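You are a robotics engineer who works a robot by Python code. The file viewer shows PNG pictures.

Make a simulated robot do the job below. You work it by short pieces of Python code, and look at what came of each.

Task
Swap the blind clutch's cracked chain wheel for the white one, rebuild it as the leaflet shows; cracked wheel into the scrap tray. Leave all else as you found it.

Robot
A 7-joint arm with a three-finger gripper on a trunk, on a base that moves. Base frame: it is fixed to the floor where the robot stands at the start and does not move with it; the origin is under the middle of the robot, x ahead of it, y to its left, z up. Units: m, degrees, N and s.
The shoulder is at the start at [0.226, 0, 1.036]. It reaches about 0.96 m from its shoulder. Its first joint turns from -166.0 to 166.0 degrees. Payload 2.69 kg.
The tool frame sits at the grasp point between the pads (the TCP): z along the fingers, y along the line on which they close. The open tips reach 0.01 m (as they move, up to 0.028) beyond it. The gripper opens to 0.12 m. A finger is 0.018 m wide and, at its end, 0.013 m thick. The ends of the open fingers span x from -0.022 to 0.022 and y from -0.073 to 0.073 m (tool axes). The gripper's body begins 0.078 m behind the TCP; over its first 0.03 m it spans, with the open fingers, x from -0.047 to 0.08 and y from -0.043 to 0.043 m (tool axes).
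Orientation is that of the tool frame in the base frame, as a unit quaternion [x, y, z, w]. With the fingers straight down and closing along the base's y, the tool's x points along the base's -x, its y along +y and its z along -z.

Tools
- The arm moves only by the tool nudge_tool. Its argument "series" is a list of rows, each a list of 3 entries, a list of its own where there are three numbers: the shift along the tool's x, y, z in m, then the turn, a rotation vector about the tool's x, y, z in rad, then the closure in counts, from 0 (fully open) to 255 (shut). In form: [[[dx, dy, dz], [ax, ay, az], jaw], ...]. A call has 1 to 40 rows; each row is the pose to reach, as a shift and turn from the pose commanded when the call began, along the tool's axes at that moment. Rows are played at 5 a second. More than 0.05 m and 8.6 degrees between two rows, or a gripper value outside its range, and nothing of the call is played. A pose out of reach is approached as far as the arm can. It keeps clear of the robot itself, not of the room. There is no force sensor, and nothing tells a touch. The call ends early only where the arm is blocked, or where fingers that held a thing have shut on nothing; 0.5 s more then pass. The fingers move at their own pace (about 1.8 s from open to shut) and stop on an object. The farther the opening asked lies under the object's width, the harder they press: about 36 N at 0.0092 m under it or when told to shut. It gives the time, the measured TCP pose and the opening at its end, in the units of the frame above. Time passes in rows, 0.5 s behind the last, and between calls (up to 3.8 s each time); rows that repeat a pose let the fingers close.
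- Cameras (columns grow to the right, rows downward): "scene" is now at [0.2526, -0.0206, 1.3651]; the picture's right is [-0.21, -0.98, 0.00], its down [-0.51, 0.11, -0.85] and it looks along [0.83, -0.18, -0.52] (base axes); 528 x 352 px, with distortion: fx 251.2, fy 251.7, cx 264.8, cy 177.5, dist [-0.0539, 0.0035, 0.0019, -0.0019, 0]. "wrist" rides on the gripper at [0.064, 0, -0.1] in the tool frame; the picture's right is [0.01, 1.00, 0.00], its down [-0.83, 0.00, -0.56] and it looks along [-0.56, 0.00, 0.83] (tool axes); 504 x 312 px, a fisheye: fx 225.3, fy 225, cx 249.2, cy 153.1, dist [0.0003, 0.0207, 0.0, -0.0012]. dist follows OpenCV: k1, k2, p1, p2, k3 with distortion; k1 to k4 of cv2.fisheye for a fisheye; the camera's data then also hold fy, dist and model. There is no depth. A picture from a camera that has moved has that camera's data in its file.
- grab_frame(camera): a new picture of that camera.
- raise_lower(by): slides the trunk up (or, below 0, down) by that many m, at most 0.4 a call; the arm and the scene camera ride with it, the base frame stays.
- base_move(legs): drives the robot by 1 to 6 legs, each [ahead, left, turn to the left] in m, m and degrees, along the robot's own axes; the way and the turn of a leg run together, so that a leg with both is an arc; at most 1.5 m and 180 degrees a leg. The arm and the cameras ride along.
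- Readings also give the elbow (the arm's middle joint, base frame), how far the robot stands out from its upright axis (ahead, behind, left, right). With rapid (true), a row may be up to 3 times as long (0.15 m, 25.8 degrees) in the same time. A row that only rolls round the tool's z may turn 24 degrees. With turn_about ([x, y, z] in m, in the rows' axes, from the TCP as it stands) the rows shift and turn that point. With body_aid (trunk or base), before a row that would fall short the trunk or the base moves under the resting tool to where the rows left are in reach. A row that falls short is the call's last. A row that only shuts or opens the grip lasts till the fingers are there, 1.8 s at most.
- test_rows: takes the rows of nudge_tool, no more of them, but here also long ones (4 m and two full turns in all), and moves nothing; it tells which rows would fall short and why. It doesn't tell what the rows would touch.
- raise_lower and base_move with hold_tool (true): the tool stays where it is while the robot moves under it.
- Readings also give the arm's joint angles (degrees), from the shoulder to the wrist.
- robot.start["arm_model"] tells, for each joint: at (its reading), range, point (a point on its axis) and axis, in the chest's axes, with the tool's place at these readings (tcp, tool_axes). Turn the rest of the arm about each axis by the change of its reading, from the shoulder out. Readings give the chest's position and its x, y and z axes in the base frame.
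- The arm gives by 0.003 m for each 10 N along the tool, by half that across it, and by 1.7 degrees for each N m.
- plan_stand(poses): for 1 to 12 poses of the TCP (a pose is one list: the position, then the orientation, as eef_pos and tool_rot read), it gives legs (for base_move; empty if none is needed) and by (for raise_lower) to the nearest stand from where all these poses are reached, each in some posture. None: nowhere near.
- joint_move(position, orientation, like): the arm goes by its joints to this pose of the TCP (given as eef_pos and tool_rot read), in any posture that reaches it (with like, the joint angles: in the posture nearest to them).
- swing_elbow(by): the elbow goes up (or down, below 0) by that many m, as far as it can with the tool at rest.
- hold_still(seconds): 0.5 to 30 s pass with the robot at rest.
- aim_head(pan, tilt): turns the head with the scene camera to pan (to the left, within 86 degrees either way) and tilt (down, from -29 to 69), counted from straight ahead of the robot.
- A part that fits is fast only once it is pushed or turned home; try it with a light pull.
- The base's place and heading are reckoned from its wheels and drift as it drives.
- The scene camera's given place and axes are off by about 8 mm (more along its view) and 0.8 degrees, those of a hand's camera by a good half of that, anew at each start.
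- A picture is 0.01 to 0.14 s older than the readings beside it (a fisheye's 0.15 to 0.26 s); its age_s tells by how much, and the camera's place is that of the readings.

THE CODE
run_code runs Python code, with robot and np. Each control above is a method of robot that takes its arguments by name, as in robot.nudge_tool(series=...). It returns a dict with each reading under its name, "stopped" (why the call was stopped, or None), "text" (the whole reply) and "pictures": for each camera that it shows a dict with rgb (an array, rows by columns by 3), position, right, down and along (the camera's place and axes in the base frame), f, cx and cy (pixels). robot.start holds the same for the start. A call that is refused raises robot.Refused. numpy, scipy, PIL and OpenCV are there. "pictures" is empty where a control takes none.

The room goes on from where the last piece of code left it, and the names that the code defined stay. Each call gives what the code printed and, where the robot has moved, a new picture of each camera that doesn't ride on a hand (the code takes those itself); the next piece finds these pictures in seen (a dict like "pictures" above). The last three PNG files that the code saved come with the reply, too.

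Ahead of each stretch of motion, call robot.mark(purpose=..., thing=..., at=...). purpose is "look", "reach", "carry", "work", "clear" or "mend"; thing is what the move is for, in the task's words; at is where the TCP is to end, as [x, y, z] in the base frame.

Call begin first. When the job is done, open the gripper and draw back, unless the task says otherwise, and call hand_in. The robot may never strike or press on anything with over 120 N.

Request:
begin()

```text
The code runs in /workdir/runs/start0.
clock: 0.0
eef_pos: [0.5122, 0.3227, 1.0017]
tool_rot: [-0.001, 1.0, 0.0, 0.0]
finger_gap: 0.1199
joint angles: [-103.1, 98.8, 65.4, 109.1, -107.2, -109.8, -10.9]
elbow: [0.1753, 0.351, 1.1065]
trunk travel left (down, up): [-0.613, 0.0]
robot x, y, heading: [-0.0056, -0.0017, -0.1]
stands out: [0.559, 0.306, 0.416, 0.306]
chest position: [0.1268, -0.0012, 1.0364]
chest axes: [[1.0, 0.0, 0.0], [0.0, 1.0, 0.0], [0.0, 0.0, 1.0]]
head pan, tilt: [-12.1, 31.5]
at 0 s; pictures: scene
```

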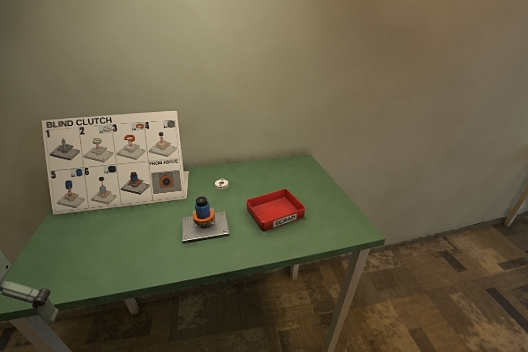

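```python
from PIL import Image
import cv2
print({k:v for k,v in robot.start.items() if k not in('pictures',)})
p=robot.start['pictures']['scene']
print({k:v for k,v in p.items() if k!='rgb'})
def save(img,name,box=None,s=4):
    im=Image.fromarray(img)
    if box: im=im.crop(box)
    im=im.resize((int(im.width*s),int(im.height*s)),Image.BICUBIC); im.save(name)
save(p['rgb'],'a.png',(30,100,200,220),7)
save(p['rgb'],'b.png',(160,160,320,260),7)
w=robot.grab_frame(camera='wrist')
print(w.keys())
w=w['pictures']['wrist'];print({k:v for k,v in w.items() if k!='rgb'})
save(w['rgb'],'c.png',None,2)
```

```text
{'stopped': None, 'text': 'clock: 0.0\neef_pos: [0.5122, 0.3227, 1.0017]\ntool_rot: [-0.001, 1.0, 0.0, 0.0]\nfinger_gap: 0.1199\njoint angles: [-103.1, 98.8, 65.4, 109.1, -107.2, -109.8, -10.9]\nelbow: [0.1753, 0.351, 1.1065]\ntrunk travel left (down, up): [-0.613, 0.0]\nrobot x, y, heading: [-0.0056, -0.0017, -0.1]\nstands out: [0.559, 0.306, 0.416, 0.306]\nchest position: [0.1268, -0.0012, 1.0364]\nchest axes: [[1.0, 0.0, 0.0], [0.0, 1.0, 0.0], [0.0, 0.0, 1.0]]\nhead pan, tilt: [-12.1, 31.5]', 'clock': 0.0, 'eef_pos': [0.5122, 0.3227, 1.0017], 'tool_rot': [-0.001, 1.0, 0.0, 0.0], 'finger_gap': 0.1199, 'joint angles': [-103.1, 98.8, 65.4, 109.1, -107.2, -109.8, -10.9], 'elbow': [0.1753, 0.351, 1.1065], 'trunk travel left (down, up)': [-0.613, 0.0], 'robot x, y, heading': [-0.0056, -0.0017, -0.1], 'stands out': [0.559, 0.306, 0.416, 0.306], 'chest position': [0.1268, -0.0012, 1.0364], 'chest axes': [[1.0, 0.0, 0.0], [0.0, 1.0, 0.0], [0.0, 0.0, 1.0]], 'head pan, tilt': [-12.1, 31.5], 'arm_model': {'at': [-103.14, 98.77, 65.43, 109.05, -107.2, -109.8, -10.89], 'range': [[-164.0, 164.0], [-66.0, 124.0], [-147.0, 147.0], [2.0, 147.0], [-164.0, 164.0], [-115.0, 115.0], [-172.0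, 172.0]], 'point': [[0.1, 0.0, 0.1], [0.1, 0.0, 0.0], [0.0757, 0.1039, 0.0165], [0.0509, 0.3516, 0.0694], [0.1602, 0.365, 0.1182], [0.3864, 0.3216, 0.2011], [0.3864, 0.3216, 0.1311]], 'axis': [[0.0, 0.0, -1.0], [0.9738, 0.2273, 0.0], [-0.2247, 0.9624, 0.1524], [0.3735, 0.2295, -0.8988], [0.9241, -0.1771, 0.3387], [-0.1882, -0.9821, 0.0], [0.0, 0.0, -1.0]], 'slides': [False, False, False, False, False, False, False], 'tcp': [0.3864, 0.3216, -0.0343], 'tool_axes': [[-1.0, -0.0008, 0.0], [-0.0008, 1.0, 0.0], [0.0, 0.0, -1.0]]}}
{'position': array([ 0.2526, -0.0206,  1.3651]), 'right': array([-0.2088, -0.978 ,  0.    ]), 'down': array([-0.5104,  0.109 , -0.853 ]), 'along': array([ 0.8342, -0.1781, -0.5219]), 'f': 251.2, 'cx': 264.8, 'cy': 177.5, 'fy': 251.7, 'dist': array([-0.0539,  0.0035,  0.0019, -0.0019,  0.    ]), 'model': 'radial', 'age_s': 0.033}
dict_keys(['stopped', 'text', 'taken', 'pictures'])
{'position': array([0.4465, 0.3193, 1.102 ]), 'right': array([-5.1e-03,  1.0e+00, -7.0e-04]), 'down': array([0.8313, 0.0046, 0.5558]), 'along': array([ 0.5558,  0.0023, -0.8313]), 'f': 225.3, 'cx': 249.2, 'cy': 153.1, 'fy': 225.0, 'dist': array([ 0.0003,  0.0207,  0.    , -0.0012]), 'model': 'fisheye', 'age_s': 0.191}
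at 0 s; pictures: a.png, b.png, c.png
```

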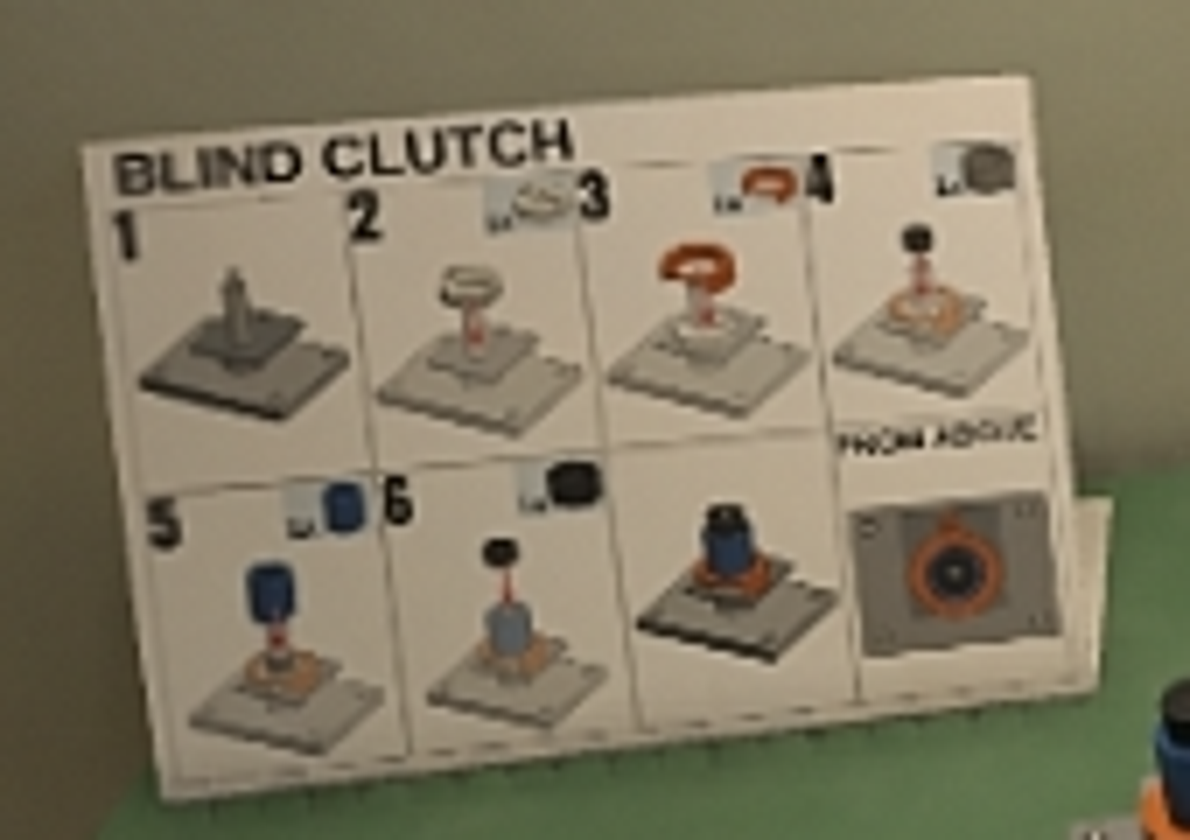

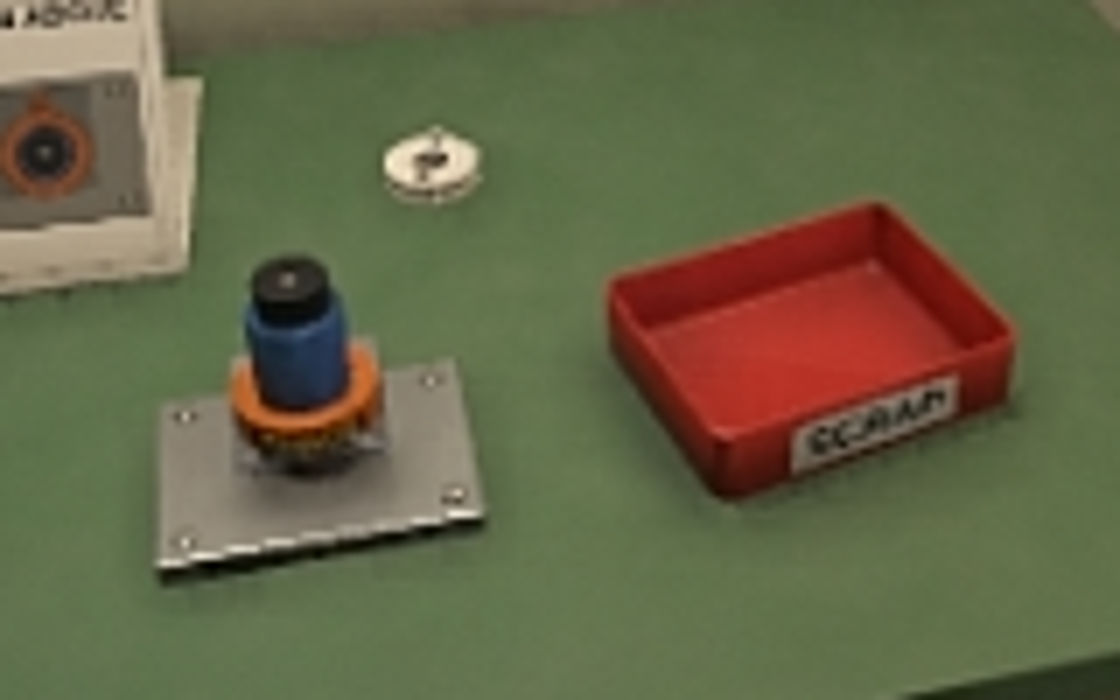

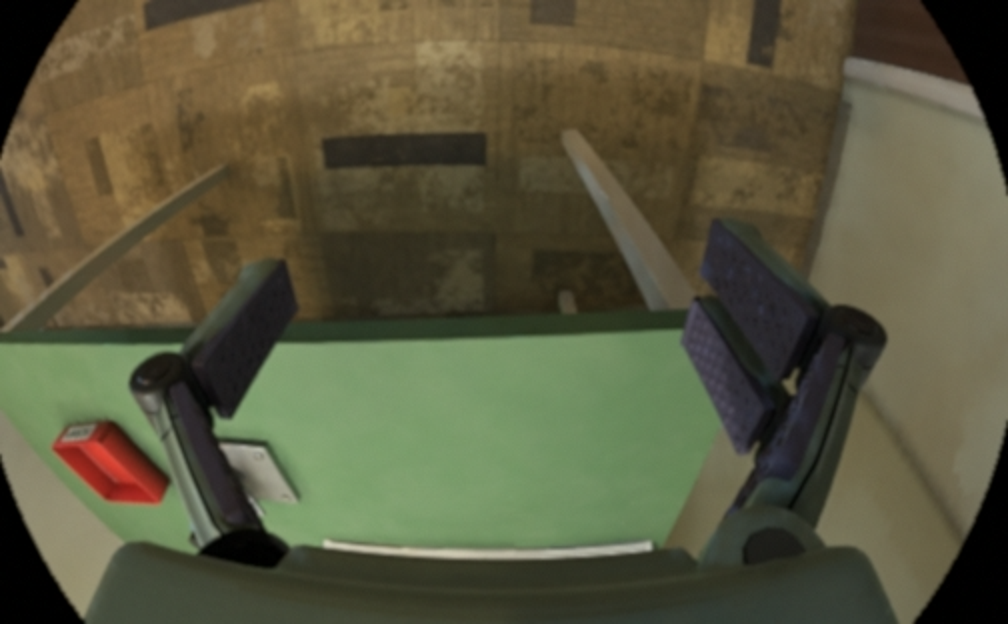

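```python
from scipy.spatial.transform import Rotation as Rot
def K(p): return np.array([[p['f'],0,p['cx']],[0,p['fy'],p['cy']],[0,0,1.]])
def camR(p):
    R=np.array([p['right'],p['down'],p['along']]).T
    u,s,vt=np.linalg.svd(R); return u@vt
def ray(p,uv):
    uv=np.array(uv,float).reshape(-1,1,2)
    if p['model']=='fisheye': n=cv2.fisheye.undistortPoints(uv,K(p),np.array(p['dist']))
    else: n=cv2.undistortPoints(uv,K(p),np.array(p['dist']))
    n=n.reshape(-1,2); d=np.c_[n,np.ones(len(n))]@camR(p).T
    return d/np.linalg.norm(d,axis=1)[:,None]
def proj(p,P):
    P=np.array(P,float).reshape(-1,3); c=(P-p['position'])@camR(p)
    if p['model']=='fisheye': uv,_=cv2.fisheye.projectPoints(c.reshape(-1,1,3),np.zeros(3),np.zeros(3),K(p),np.array(p['dist']))
    else: uv,_=cv2.projectPoints(c,np.zeros(3),np.zeros(3),K(p),np.array(p['dist']))
    return uv.reshape(-1,2)
def onz(p,uv,z):
    d=ray(p,uv); t=(z-p['position'][2])/d[:,2]; return p['position']+d*t[:,None]
def tri(obs):
    A=np.zeros((3,3));b=np.zeros(3)
    for p,uv in obs:
        d=ray(p,uv)[0];M=np.eye(3)-np.outer(d,d);A+=M;b+=M@p['position']
    X=np.linalg.solve(A,b)
    return X,[np.round(proj(p,X)[0]-uv,1) for p,uv in obs]
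np.set_printoptions(precision=4,suppress=True)
p0=p;w0=w
S=lambda x,y:(160+(x+.5)/7-.5,160+(y+.5)/7-.5)
W=lambda x,y:(x/2,y/2)
print(tri([(p0,S(157,568)),(w0,W(267,444))]))
print(tri([(p0,S(162,402)),(w0,W(298,501))]))
print(tri([(p0,S(718,432)),(w0,W(107,422))]))
print(tri([(p0,S(610,280)),(w0,W(160,503))]))
save(w0['rgb'],'c.png',(0,150,200,290),6)
for z in(.7,.75):
  print(z,onz(p0,[(0,312),(385,240),(311,154),(205,230),(222,184),(275,212),(53,214),(187,199)],z))
```

```text
(array([0.7765, 0.0969, 0.8597]), [array([0.5, 1.7]), array([0.3, 2.5])])
(array([0.8737, 0.0996, 0.8634]), [array([0.6, 1.5]), array([0.4, 2.1])])
(array([ 0.7795, -0.1288,  0.8732]), [array([1.2, 5. ]), array([0.1, 6.2])])
(array([ 0.8871, -0.0988,  0.8915]), [array([0.3, 0.7]), array([0.1, 1. ])])
0.7 [[ 0.7654  0.632   0.7   ]
 [ 0.7977 -0.5867  0.7   ]
 [ 1.5221 -0.5757  0.7   ]
 [ 0.9908  0.0536  0.7   ]
 [ 1.3001 -0.0311  0.7   ]
 [ 1.0393 -0.2319  0.7   ]
 [ 1.2166  0.6889  0.7   ]
 [ 1.209   0.1305  0.7   ]]
0.75 [[ 0.7268  0.583   0.75  ]
 [ 0.7567 -0.5441  0.75  ]
 [ 1.4266 -0.534   0.75  ]
 [ 0.9353  0.0481  0.75  ]
 [ 1.2214 -0.0303  0.75  ]
 [ 0.9802 -0.216   0.75  ]
 [ 1.1441  0.6355  0.75  ]
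 [ 1.1371  0.1191  0.75  ]]
at 0 s; pictures: c.png
```

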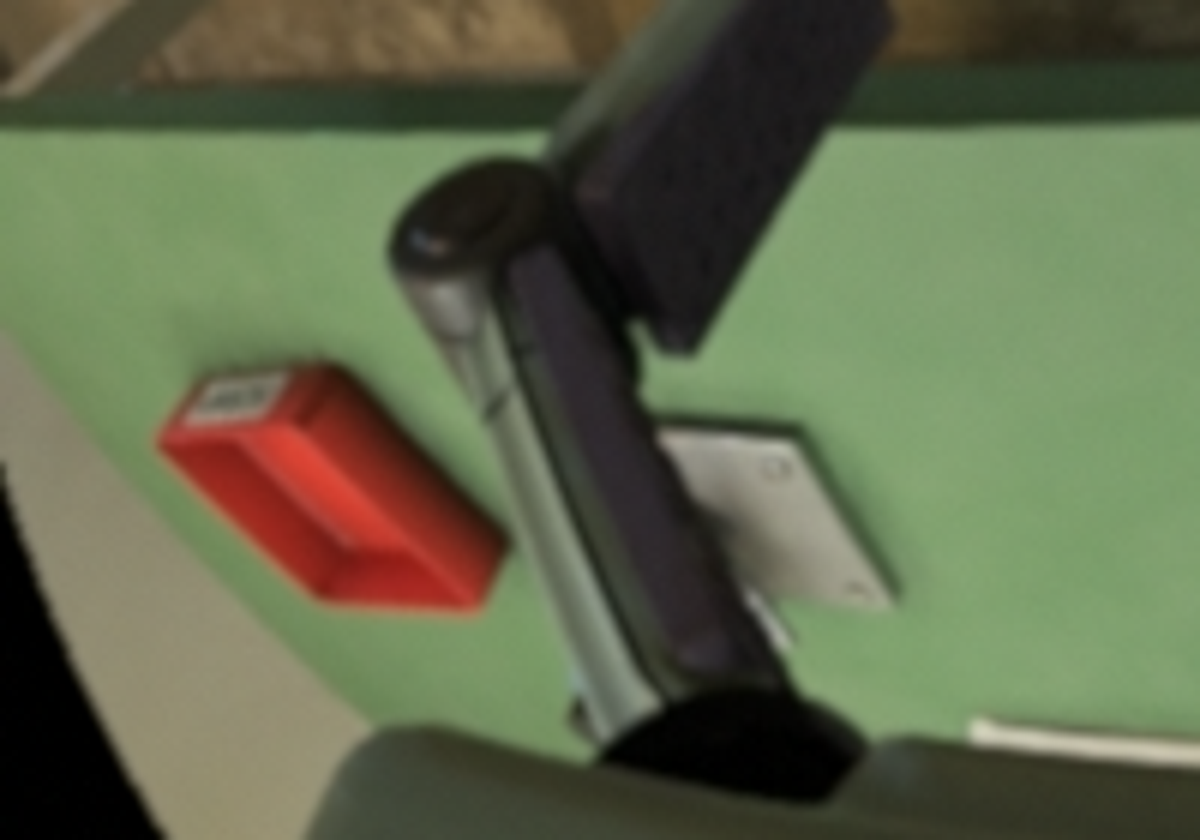

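```python
z=.85
print(onz(p0,[(0,312),(385,240),(311,154),(205,226),(222,184),(275,212),(53,214),(187,199)],z))
q=[0,1,0,0]
r=robot.plan_stand(poses=[[.83,.03,.9]+q,[.83,.03,1.05]+q,[1.07,-.03,.86]+q,[1.07,-.03,1.0]+q,[.86,-.19,.95]+q,[.8,.25,.86]+q])
print(r['text'])
fr=[robot.grab_frame(camera='scene')['pictures']['scene']['rgb'].astype(float) for i in range(6)]
print(np.std(fr,axis=0).mean())
save(np.mean(fr,0).astype(np.uint8),'b.png',(170,170,240,250),12)
```

```text
[[ 0.6497  0.4848  0.85  ]
 [ 0.6747 -0.459   0.85  ]
 [ 1.2358 -0.4505  0.85  ]
 [ 0.8418  0.0367  0.85  ]
 [ 1.0639 -0.0287  0.85  ]
 [ 0.8619 -0.1842  0.85  ]
 [ 0.9992  0.5289  0.85  ]
 [ 0.9933  0.0964  0.85  ]]
legs: [[0.3, 0.0, 0.0]]
by: 0.0
0.6851876430411765
at 0 s; pictures: scene, b.png
```

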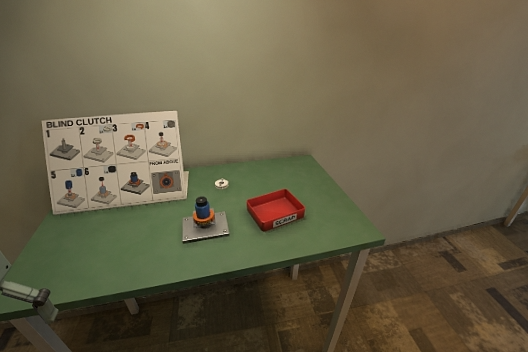

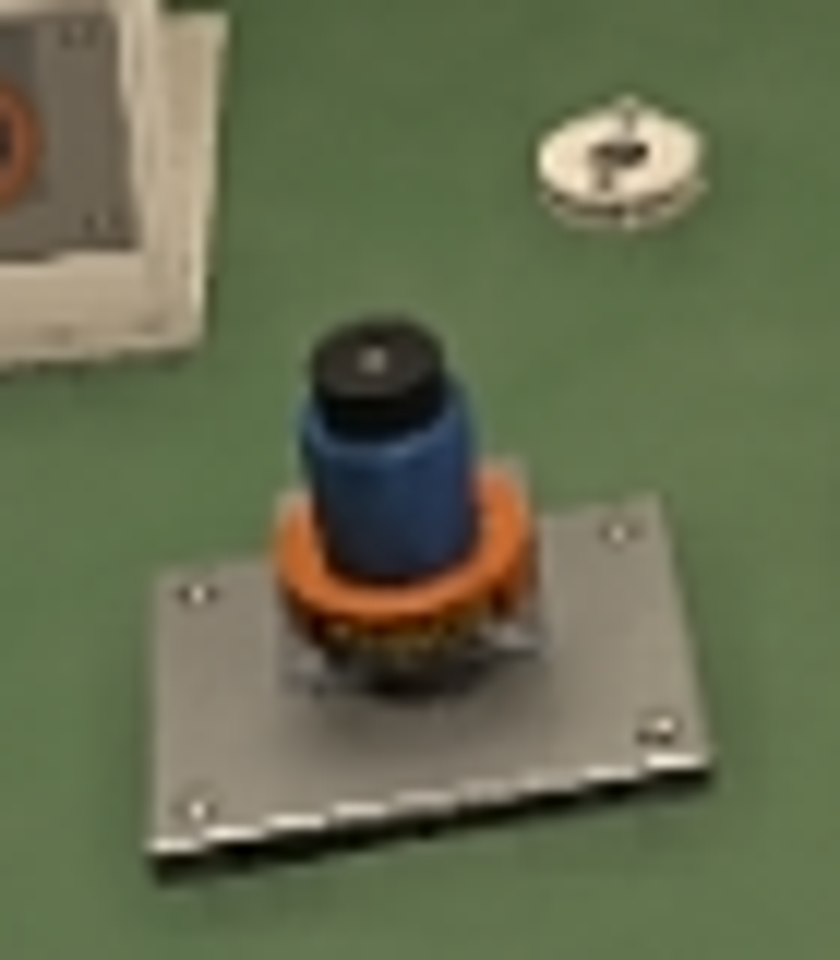

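```python
robot.mark(purpose='reach',thing='blind clutch',at=[.762,.3227,1.0017])
r=robot.base_move(legs=[[.25,0,0]]);print(r['text'])
robot.mark(purpose='look',thing='leaflet and blind clutch',at=r['eef_pos'])
r=robot.aim_head(pan=5,tilt=52);print(r['text'])
def grab(c,n=4):
    ps=[robot.grab_frame(camera=c)['pictures'][c] for i in range(n)]
    p=dict(ps[-1]);p['rgb']=np.round(np.mean([x['rgb'] for x in ps],0)).astype(np.uint8);return p
p1=grab('scene');w1=grab('wrist')
save(p1['rgb'],'a.png',None,2.5)
save(w1['rgb'][::-1,::-1],'c.png',None,2.5)
```

```text
clock: 1.7
eef_pos: [0.7717, 0.3212, 0.9999]
tool_rot: [0.001, 1.0, 0.0, -0.003]
finger_gap: 0.1199
joint angles: [-103.1, 98.8, 65.5, 109.0, -107.2, -109.9, -10.9]
elbow: [0.4385, 0.3546, 1.1063]
trunk travel left (down, up): [-0.613, 0.0]
robot x, y, heading: [0.2548, -0.0022, -0.2]
stands out: [0.562, 0.306, 0.416, 0.306]
chest position: [0.3851, 0.0008, 1.0364]
chest axes: [[1.0, -0.002, -0.0025], [0.002, 1.0, 0.0], [0.0025, 0.0, 1.0]]
head pan, tilt: [-12.1, 31.5]
clock: 3.0
eef_pos: [0.7685, 0.3215, 1.0024]
tool_rot: [0.001, 1.0, 0.0, 0.0]
finger_gap: 0.1199
joint angles: [-103.1, 98.8, 65.4, 109.1, -107.2, -109.8, -10.9]
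elbow: [0.4327, 0.3518, 1.1041]
trunk travel left (down, up): [-0.613, 0.0]
robot x, y, heading: [0.2549, -0.0022, -0.2]
stands out: [0.559, 0.306, 0.416, 0.306]
chest position: [0.3831, 0.0005, 1.0353]
chest axes: [[1.0, -0.0019, 0.0], [0.0019, 1.0, 0.0], [0.0, 0.0, 1.0]]
head pan, tilt: [4.9, 52.1]
at 3 s; pictures: scene, a.png, c.png
```

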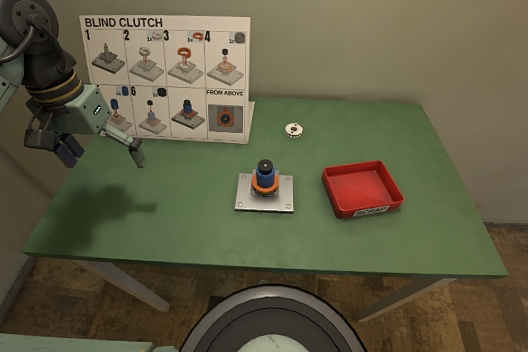

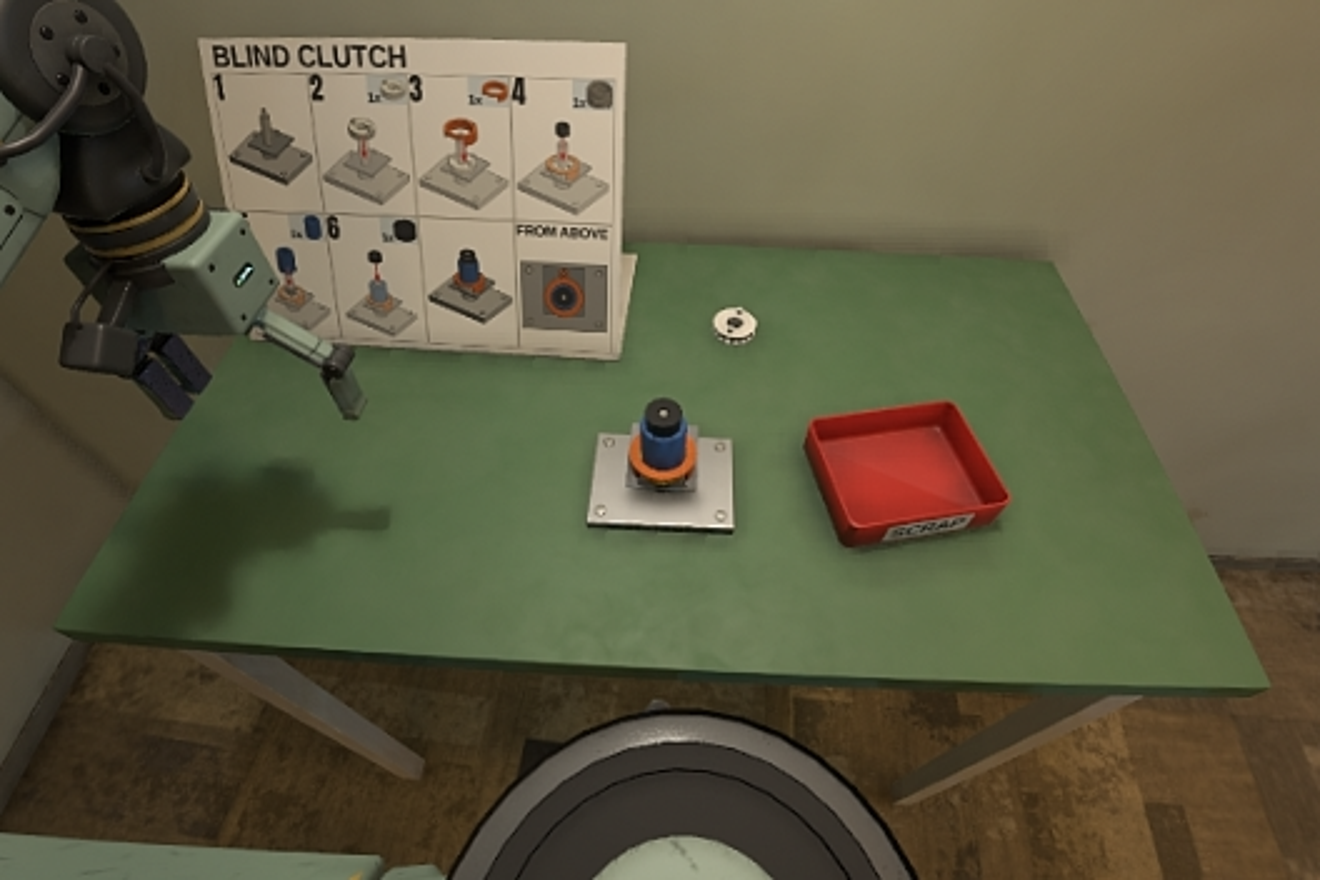

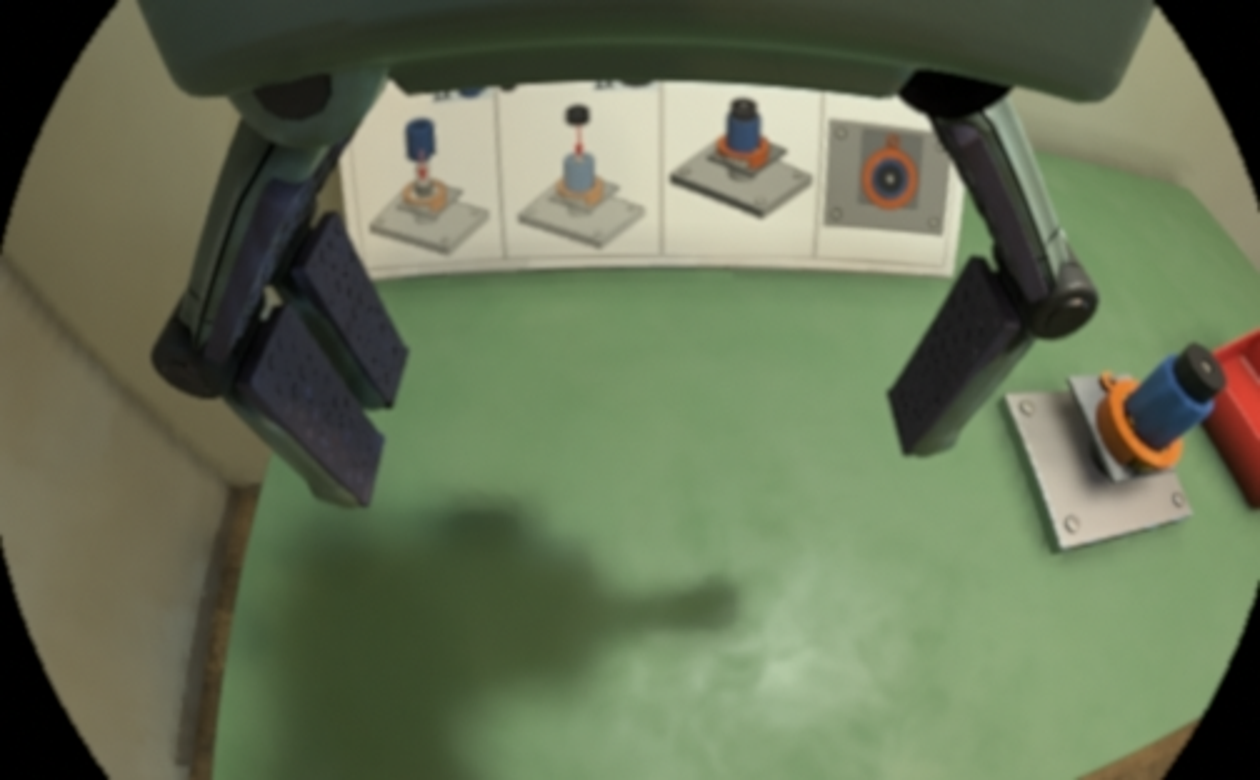

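```python
def crop(p,name,box,s,flip=False,grid=10,pts=None,gain=1):
    x0,y0,x1,y1=box
    im=cv2.resize(np.ascontiguousarray(p['rgb'][y0:y1,x0:x1]),None,fx=s,fy=s,interpolation=cv2.INTER_CUBIC)
    if gain!=1: im=(255*(im/255.)**(1/gain)).astype(np.uint8)
    im=im.copy()
    if pts is not None:
        for u,v in pts:
            if np.isfinite(u) and abs(u)<3000 and abs(v)<3000: cv2.circle(im,(int(round((u-x0+.5)*s-.5)),int(round((v-y0+.5)*s-.5))),1,(255,0,255),-1)
    if flip: im=im[::-1,::-1].copy()
    H,Wd=im.shape[:2]
    if grid:
        for u in range((x0//grid+1)*grid,x1,grid):
            X=int((u-x0+.5)*s); X=Wd-X if flip else X
            cv2.line(im,(X,0),(X,8),(255,255,0),1);cv2.putText(im,str(u),(X-12,20),0,.4,(255,255,0),1)
        for v in range((y0//grid+1)*grid,y1,grid):
            Y=int((v-y0+.5)*s); Y=H-Y if flip else Y
            cv2.line(im,(0,Y),(8,Y),(255,255,0),1);cv2.putText(im,str(v),(10,Y+4),0,.4,(255,255,0),1)
    if name: Image.fromarray(im).save(name)
    return im
crop(p1,'a.png',(85,25,255,92),9,grid=0)
crop(p1,'b.png',(225,115,315,220),10)
crop(w1,'c.png',(0,80,120,190),9)
```

```text
at 3 s; pictures: a.png, b.png, c.png
```

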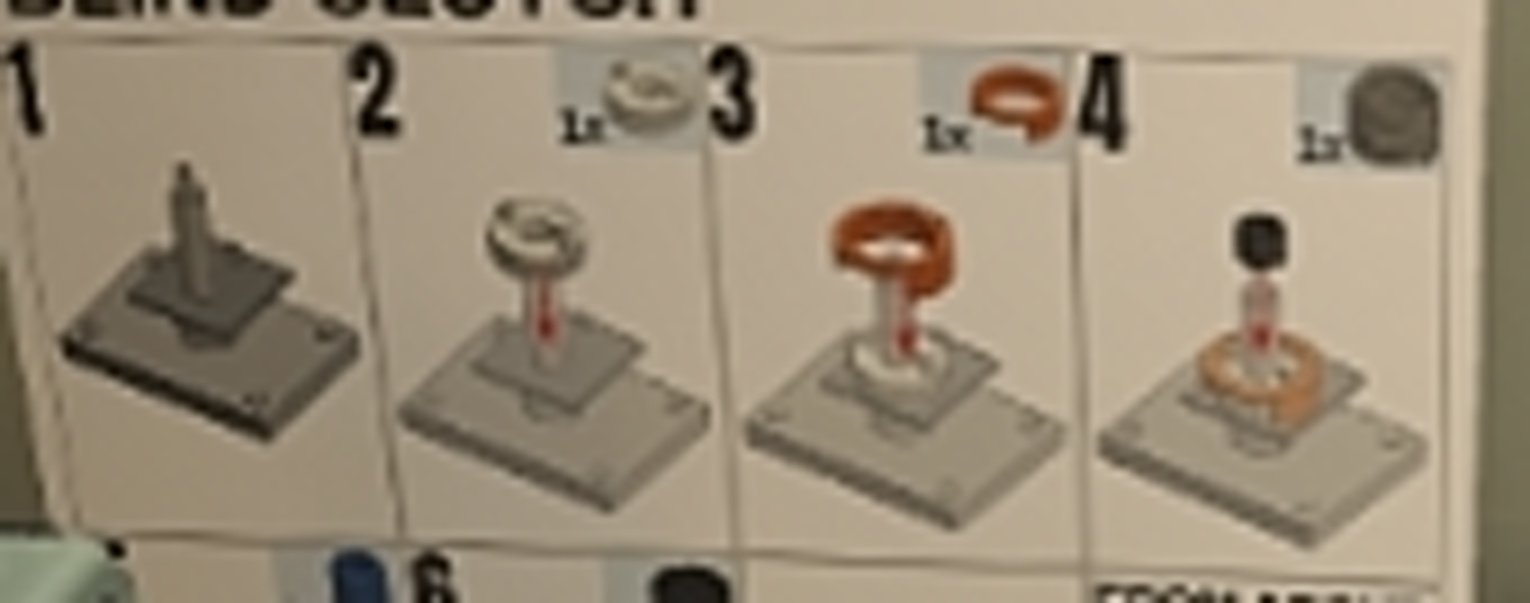

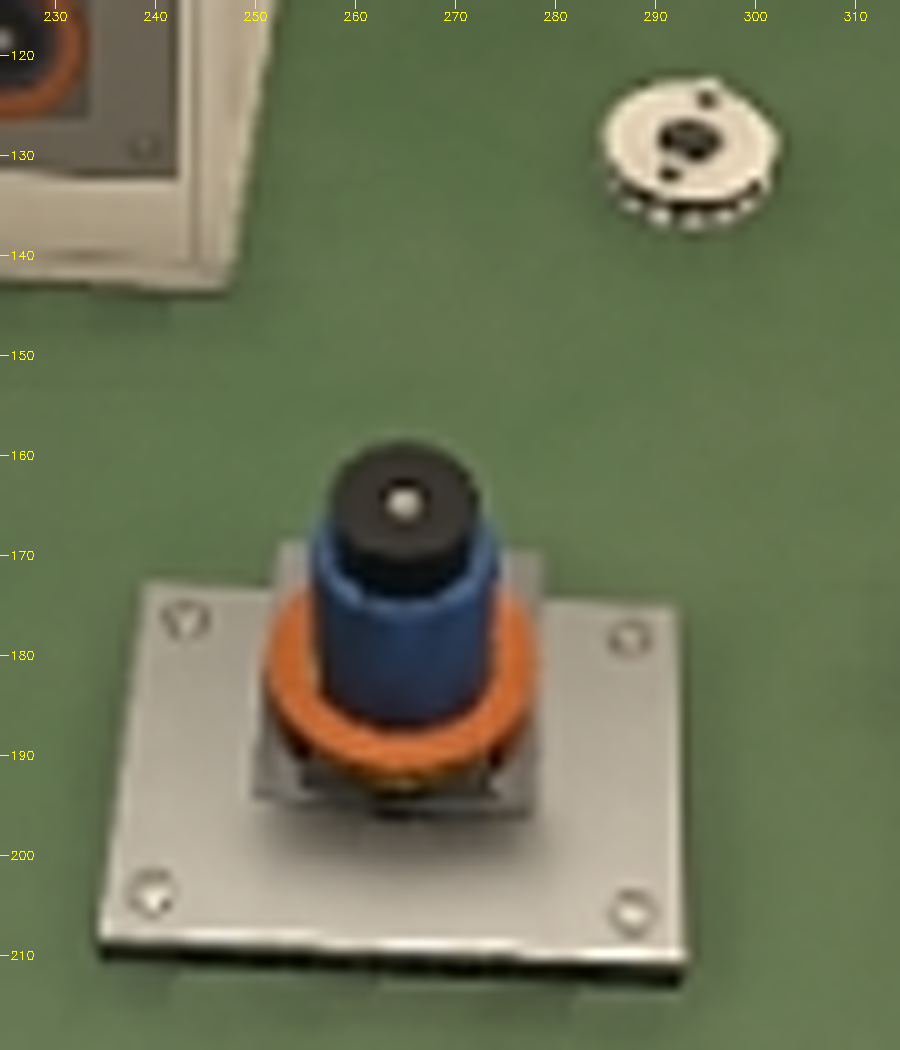

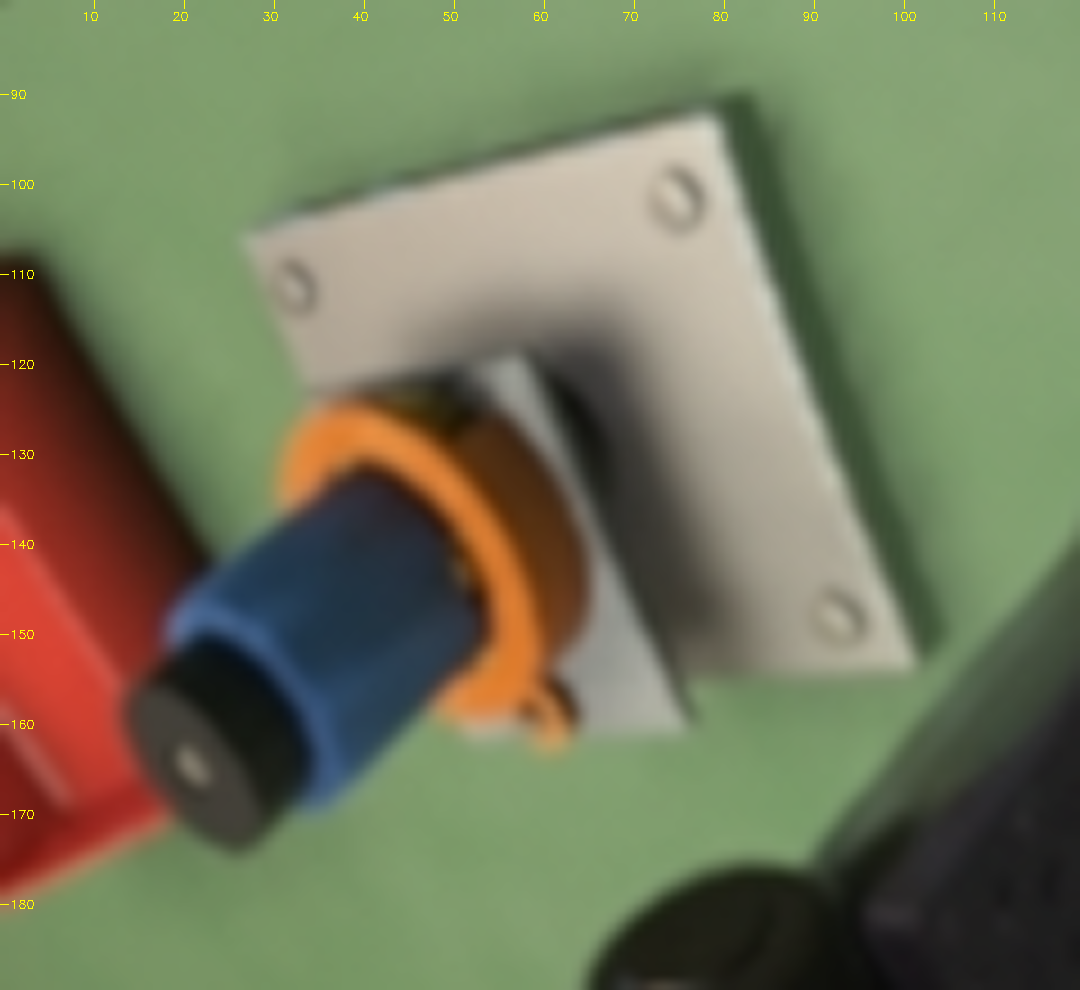

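```python
o_p1=dict(sBL=(243,176.6),sBR=(287.4,178.4),sFL=(239.7,203.9),sFR=(287.7,205.8),tip=(264.9,164.7),pBL=(238.8,172.6),pBR=(292.3,175),pFL=(234.3,208.7),pFR=(293,211),bBL=(252.6,168.6),bBR=(278.8,169.8),bFL=(249.7,194.3),bFR=(278,195.8))
o_w1=dict(sFL=(74.8,101.6),sFR=(32.3,111.6),sBL=(92.7,148.2),tip=(21,164.5),pFL=(79,92),pFR=(26,105.7),pBL=(101.8,154.3),bFL=(57.5,118.8),bBL=(76.5,161))
for k in o_w1: print(k,tri([(p1,o_p1[k]),(w1,o_w1[k])]))
print({k:v for k,v in w1.items() if k!='rgb'});print({k:v for k,v in p1.items() if k!='rgb'})
crop(w1,'a.png',(115,205,365,285),6,flip=True,grid=0)
crop(p1,'b.png',(100,85,255,145),9,grid=0)
print(robot.grab_frame(camera='wrist')['text'])
```

```text
sFL (array([0.7788, 0.0862, 0.8657]), [array([-0. ,  0.1]), array([-0. ,  0.2])])
sFR (array([ 0.7836, -0.0183,  0.8656]), [array([ 0. , -0.2]), array([ 0. , -0.3])])
sBL (array([0.8541, 0.0894, 0.8652]), [array([-0. ,  0.3]), array([-0. ,  0.4])])
tip (array([0.8198, 0.0345, 0.9542]), [array([ 0. , -0.1]), array([ 0. , -0.2])])
pFL (array([0.7672, 0.0965, 0.8631]), [array([-0.1,  0.2]), array([-0.1,  0.3])])
pFR (array([ 0.772 , -0.03  ,  0.8654]), [array([ 0.1, -0.3]), array([ 0.1, -0.4])])
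pBL (array([0.8662, 0.1014, 0.8637]), [array([-0.1,  0.4]), array([-0.1,  0.6])])
bFL (array([0.7918, 0.0646, 0.8875]), [array([ 0. , -0.2]), array([ 0. , -0.3])])
bBL (array([0.8627, 0.0668, 0.8865]), [array([-0. ,  0.3]), array([-0. ,  0.4])])
{'position': array([0.7039, 0.3203, 1.101 ]), 'right': array([-0.0032,  1.    , -0.0006]), 'down': array([0.8318, 0.003 , 0.5552]), 'along': array([ 0.5551,  0.0013, -0.8318]), 'f': 225.3, 'cx': 249.2, 'cy': 153.1, 'fy': 225.0, 'dist': array([ 0.0003,  0.0207,  0.    , -0.0012]), 'model': 'fisheye', 'age_s': 0.191}
{'position': array([0.4938, 0.0072, 1.3323]), 'right': array([ 0.0842, -0.9964,  0.    ]), 'down': array([-0.7859, -0.0665, -0.6147]), 'along': array([ 0.6125,  0.0518, -0.7887]), 'f': 251.2, 'cx': 264.8, 'cy': 177.5, 'fy': 251.7, 'dist': array([-0.0539,  0.0035,  0.0019, -0.0019,  0.    ]), 'model': 'radial', 'age_s': 0.033}
taken
at 3 s; pictures: a.png, b.png
```

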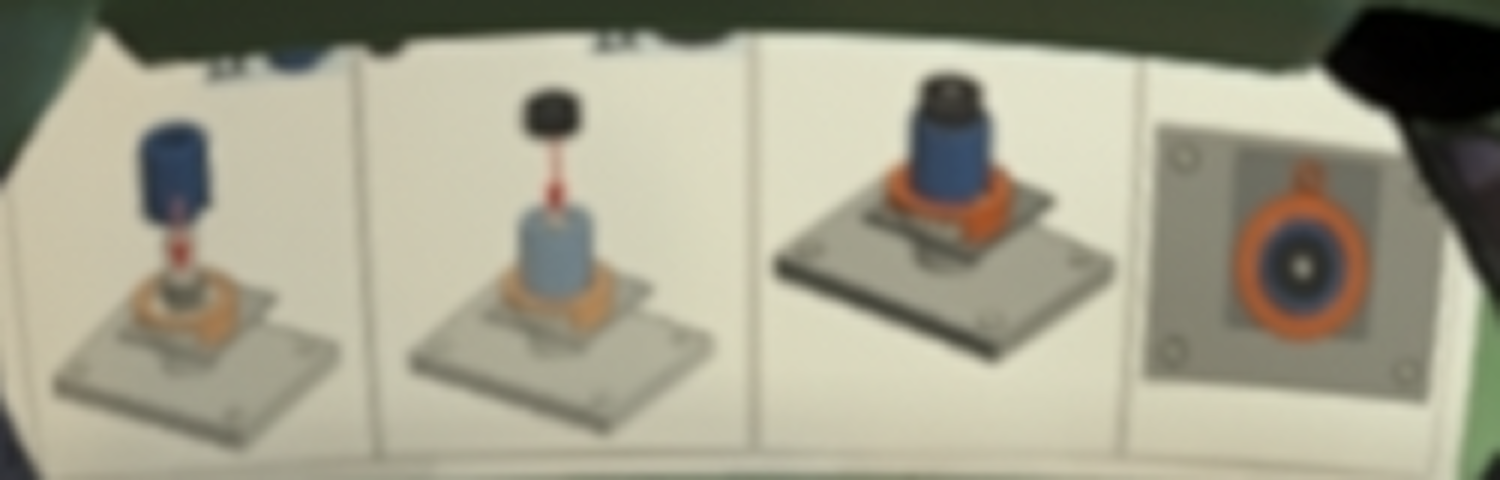

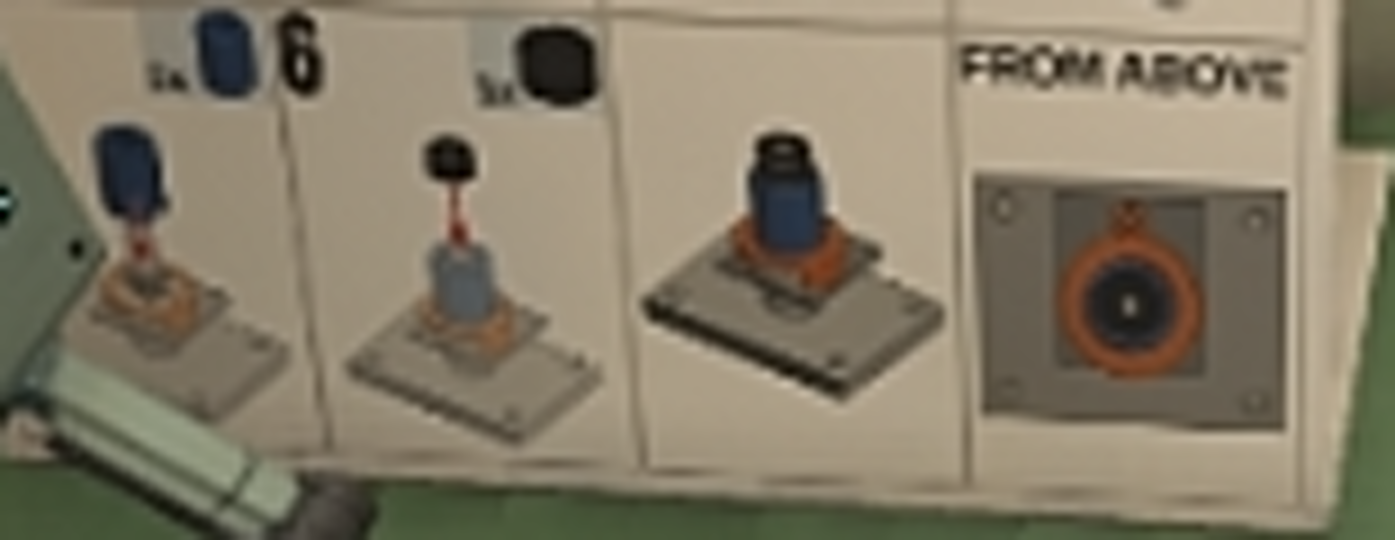

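```python
R0=np.diag([-1.,1,-1])
def RY(yaw): return Rot.from_euler('z',yaw,degrees=True).as_matrix()@R0
C=dict(p=np.array([.769,.3215,1.0015]),yaw=0.,jaw=0)
LOG=[]
def mkrows(states):
    R=RY(C['yaw']);rows=[]
    for p,y,j in states:
        rows.append([(R.T@(np.array(p)-C['p'])).tolist(),[0.,0.,float(-np.radians(y-C['yaw']))],float(j)])
    return rows
def play(states,quiet=False):
    r=robot.nudge_tool(series=mkrows(states))
    C['p']=np.array(states[-1][0],float);C['yaw']=states[-1][1];C['jaw']=states[-1][2]
    LOG.append((dict(C),r))
    print('cmd',C['p'],round(C['yaw'],2),C['jaw'],'| eef',r['eef_pos'],'d(mm)',np.round((np.array(r['eef_pos'])-C['p'])*1e3,1),r['tool_rot'],'gap',r['finger_gap'],'stop',r['stopped'],'J',r['joint angles'],'t',r['clock'],r['trunk travel left (down, up)'])
    return r
def path(wps,yaw=None,jaw=None,v=.2,rad=.03,acc=.5,jw=(0,1),yw=(0,1),vend=None):
    P=[C['p']]+[np.array(w,float) for w in wps]
    pts=[P[0]]
    for i in range(1,len(P)-1):
        a,b,c=P[i-1],P[i],P[i+1];la=np.linalg.norm(b-a);lc=np.linalg.norm(c-b)
        rr=rad[i-1] if hasattr(rad,'__len__') else rad
        s=b+(a-b)/la*min(rr,la*(1 if i==1 else .5));e=b+(c-b)/lc*min(rr,lc*(1 if i==len(P)-2 else .5))
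        for t in np.linspace(0,1,15): pts.append((1-t)**2*s+2*t*(1-t)*b+t*t*e)
    pts.append(P[-1]);pts=np.array(pts)
    s=np.r_[0,np.cumsum(np.linalg.norm(np.diff(pts,axis=0),axis=1))];L=s[-1]
    ss=np.linspace(0,L,801);sm=(ss[1:]+ss[:-1])/2
    vv=np.minimum(v,np.minimum(np.sqrt(2*acc*sm),np.sqrt(2*acc*.5*(L-sm))))
    if vend: vv=np.minimum(vv,np.sqrt(vend[1]**2+2*acc*.5*np.maximum(0,L-sm-vend[0])))
    T=np.r_[0,np.cumsum(np.diff(ss)/vv)]
    yaw=C['yaw'] if yaw is None else yaw;jaw=C['jaw'] if jaw is None else jaw
    n=max(2,int(np.ceil(T[-1]/.2)))
    while True:
        out=[]
        for k in range(1,n+1):
            sk=np.interp(k/n*T[-1],T,ss);f=sk/L
            fy=np.clip((f-yw[0])/(yw[1]-yw[0]),0,1)
            out.append((np.array([np.interp(sk,s,pts[:,i]) for i in range(3)]),C['yaw']+(yaw-C['yaw'])*fy,jaw if f>=jw[0] else C['jaw']))
        if np.abs(np.diff([C['yaw']]+[o[1] for o in out])).max()<8.3: return out
        n+=1
def go(wps,**k): return play(path(wps,**k))
def grip(j): return play([(C['p'],C['yaw'],j)])
def snap():
    w=grab('wrist');w['C']=dict(C);w['r']=LOG[-1][1] if LOG else None;return w
w1['C']=dict(C)
st=path([[.82,.035,1.02]],jaw=140)
print(robot.test_rows(series=mkrows(st))['text'])
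robot.mark(purpose='reach',thing='black cap',at=[.82,.035,1.02])
r=play(st);print(r['text'])
w2=snap();p2=grab('scene')
print({k:v for k,v in w2.items() if k not in('rgb','r')})
crop(w2,'a.png',(0,0,504,312),2.5,flip=True,grid=50)
crop(w2,'b.png',(175,60,325,180),8)
```

```text
every row is in reach
cmd [0.82  0.035 1.02 ] 0.0 140 | eef [0.8201, 0.0358, 1.0197] d(mm) [ 0.1  0.8 -0.3] [0.0, 1.0, 0.0, -0.001] gap 0.0539 stop None J [-76.2, 113.7, 64.2, 123.1, -124.1, -96.7, -54.5] t 5.6 [-0.613, 0.0]
clock: 5.6
eef_pos: [0.8201, 0.0358, 1.0197]
tool_rot: [0.0, 1.0, 0.0, -0.001]
finger_gap: 0.0539
joint angles: [-76.2, 113.7, 64.2, 123.1, -124.1, -96.7, -54.5]
elbow: [0.5906, 0.3099, 1.1953]
joints allow a turn about the tool's z of: [230.0, -10.0]
trunk travel left (down, up): [-0.613, 0.0]
robot x, y, heading: [0.2549, -0.0022, -0.2]
stands out: [0.615, 0.306, 0.381, 0.306]
chest position: [0.3831, 0.0005, 1.0355]
chest axes: [[1.0, -0.0019, 0.0], [0.0019, 1.0, 0.0], [0.0, 0.0, 1.0]]
head pan, tilt: [4.9, 52.1]
{'position': array([0.7561, 0.0335, 1.1204]), 'right': array([-0.0045,  1.    , -0.0007]), 'down': array([0.8341, 0.0042, 0.5515]), 'along': array([ 0.5515,  0.002 , -0.8341]), 'f': 225.3, 'cx': 249.2, 'cy': 153.1, 'fy': 225.0, 'dist': array([ 0.0003,  0.0207,  0.    , -0.0012]), 'model': 'fisheye', 'age_s': 0.197, 'C': {'p': array([0.82 , 0.035, 1.02 ]), 'yaw': np.float64(0.0), 'jaw': 140}}
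at 6 s; pictures: scene, a.png, b.png
```

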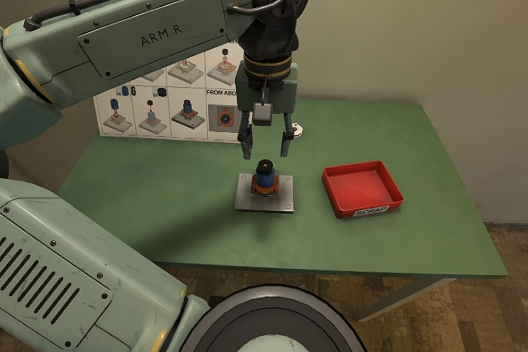

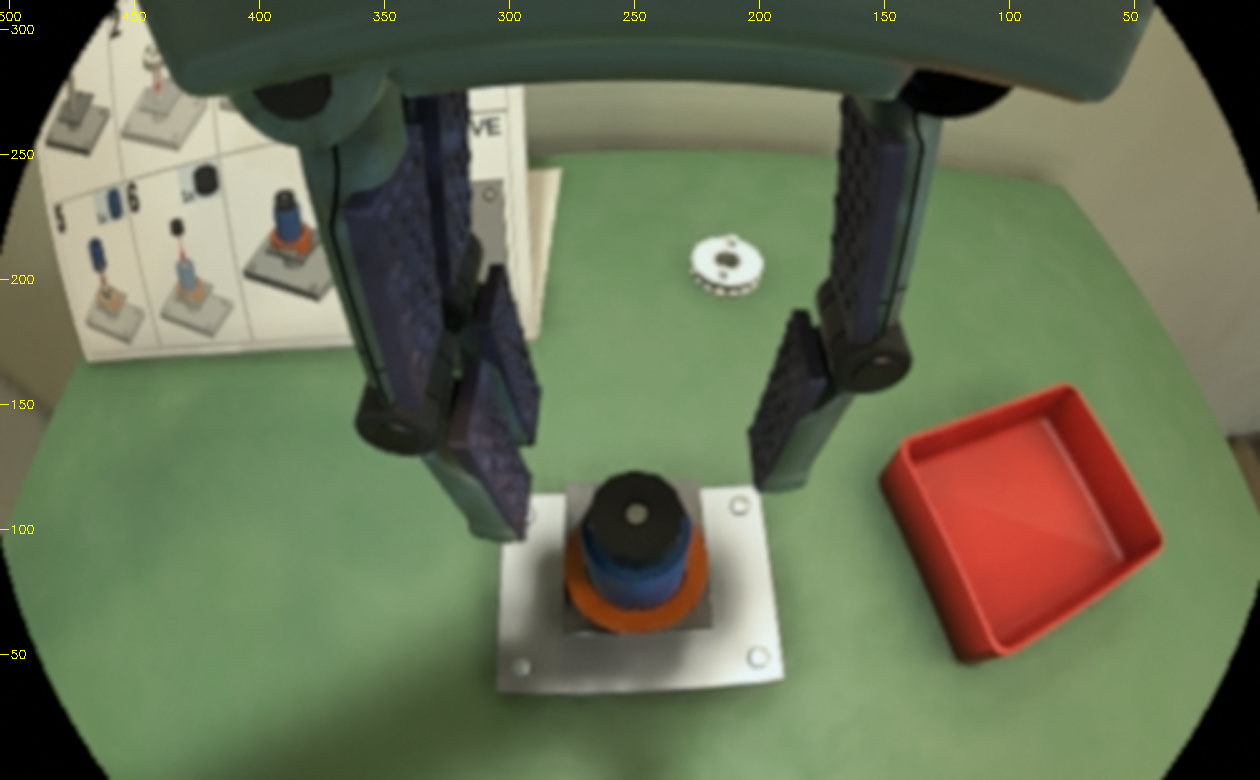

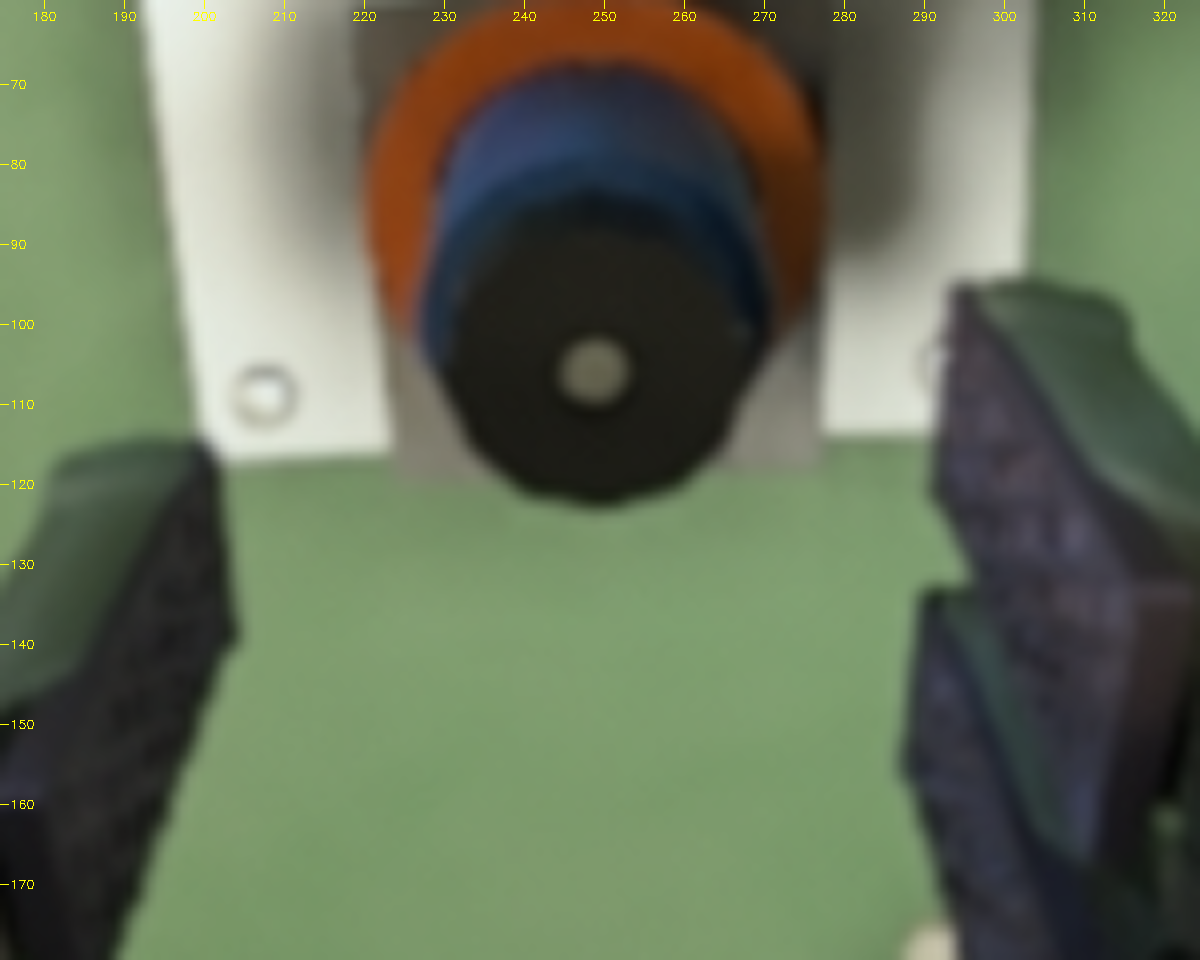

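```python
crop(w2,'a.png',(180,25,315,125),9,gain=1.4)
crop(p2,'b.png',(225,110,315,220),9,gain=1.4)
crop(w2,'c.png',(185,180,245,230),16)
for y in(15,30,60,-30,-60):
    print(y,robot.test_rows(series=mkrows([(C['p'],y,140)]))['text'])
```

```text
15 every row is in reach
30 every row is in reach
60 every row is in reach
-30 every row is in reach
-60 every row is in reach
at 6 s; pictures: scene, a.png, b.png, c.png
```

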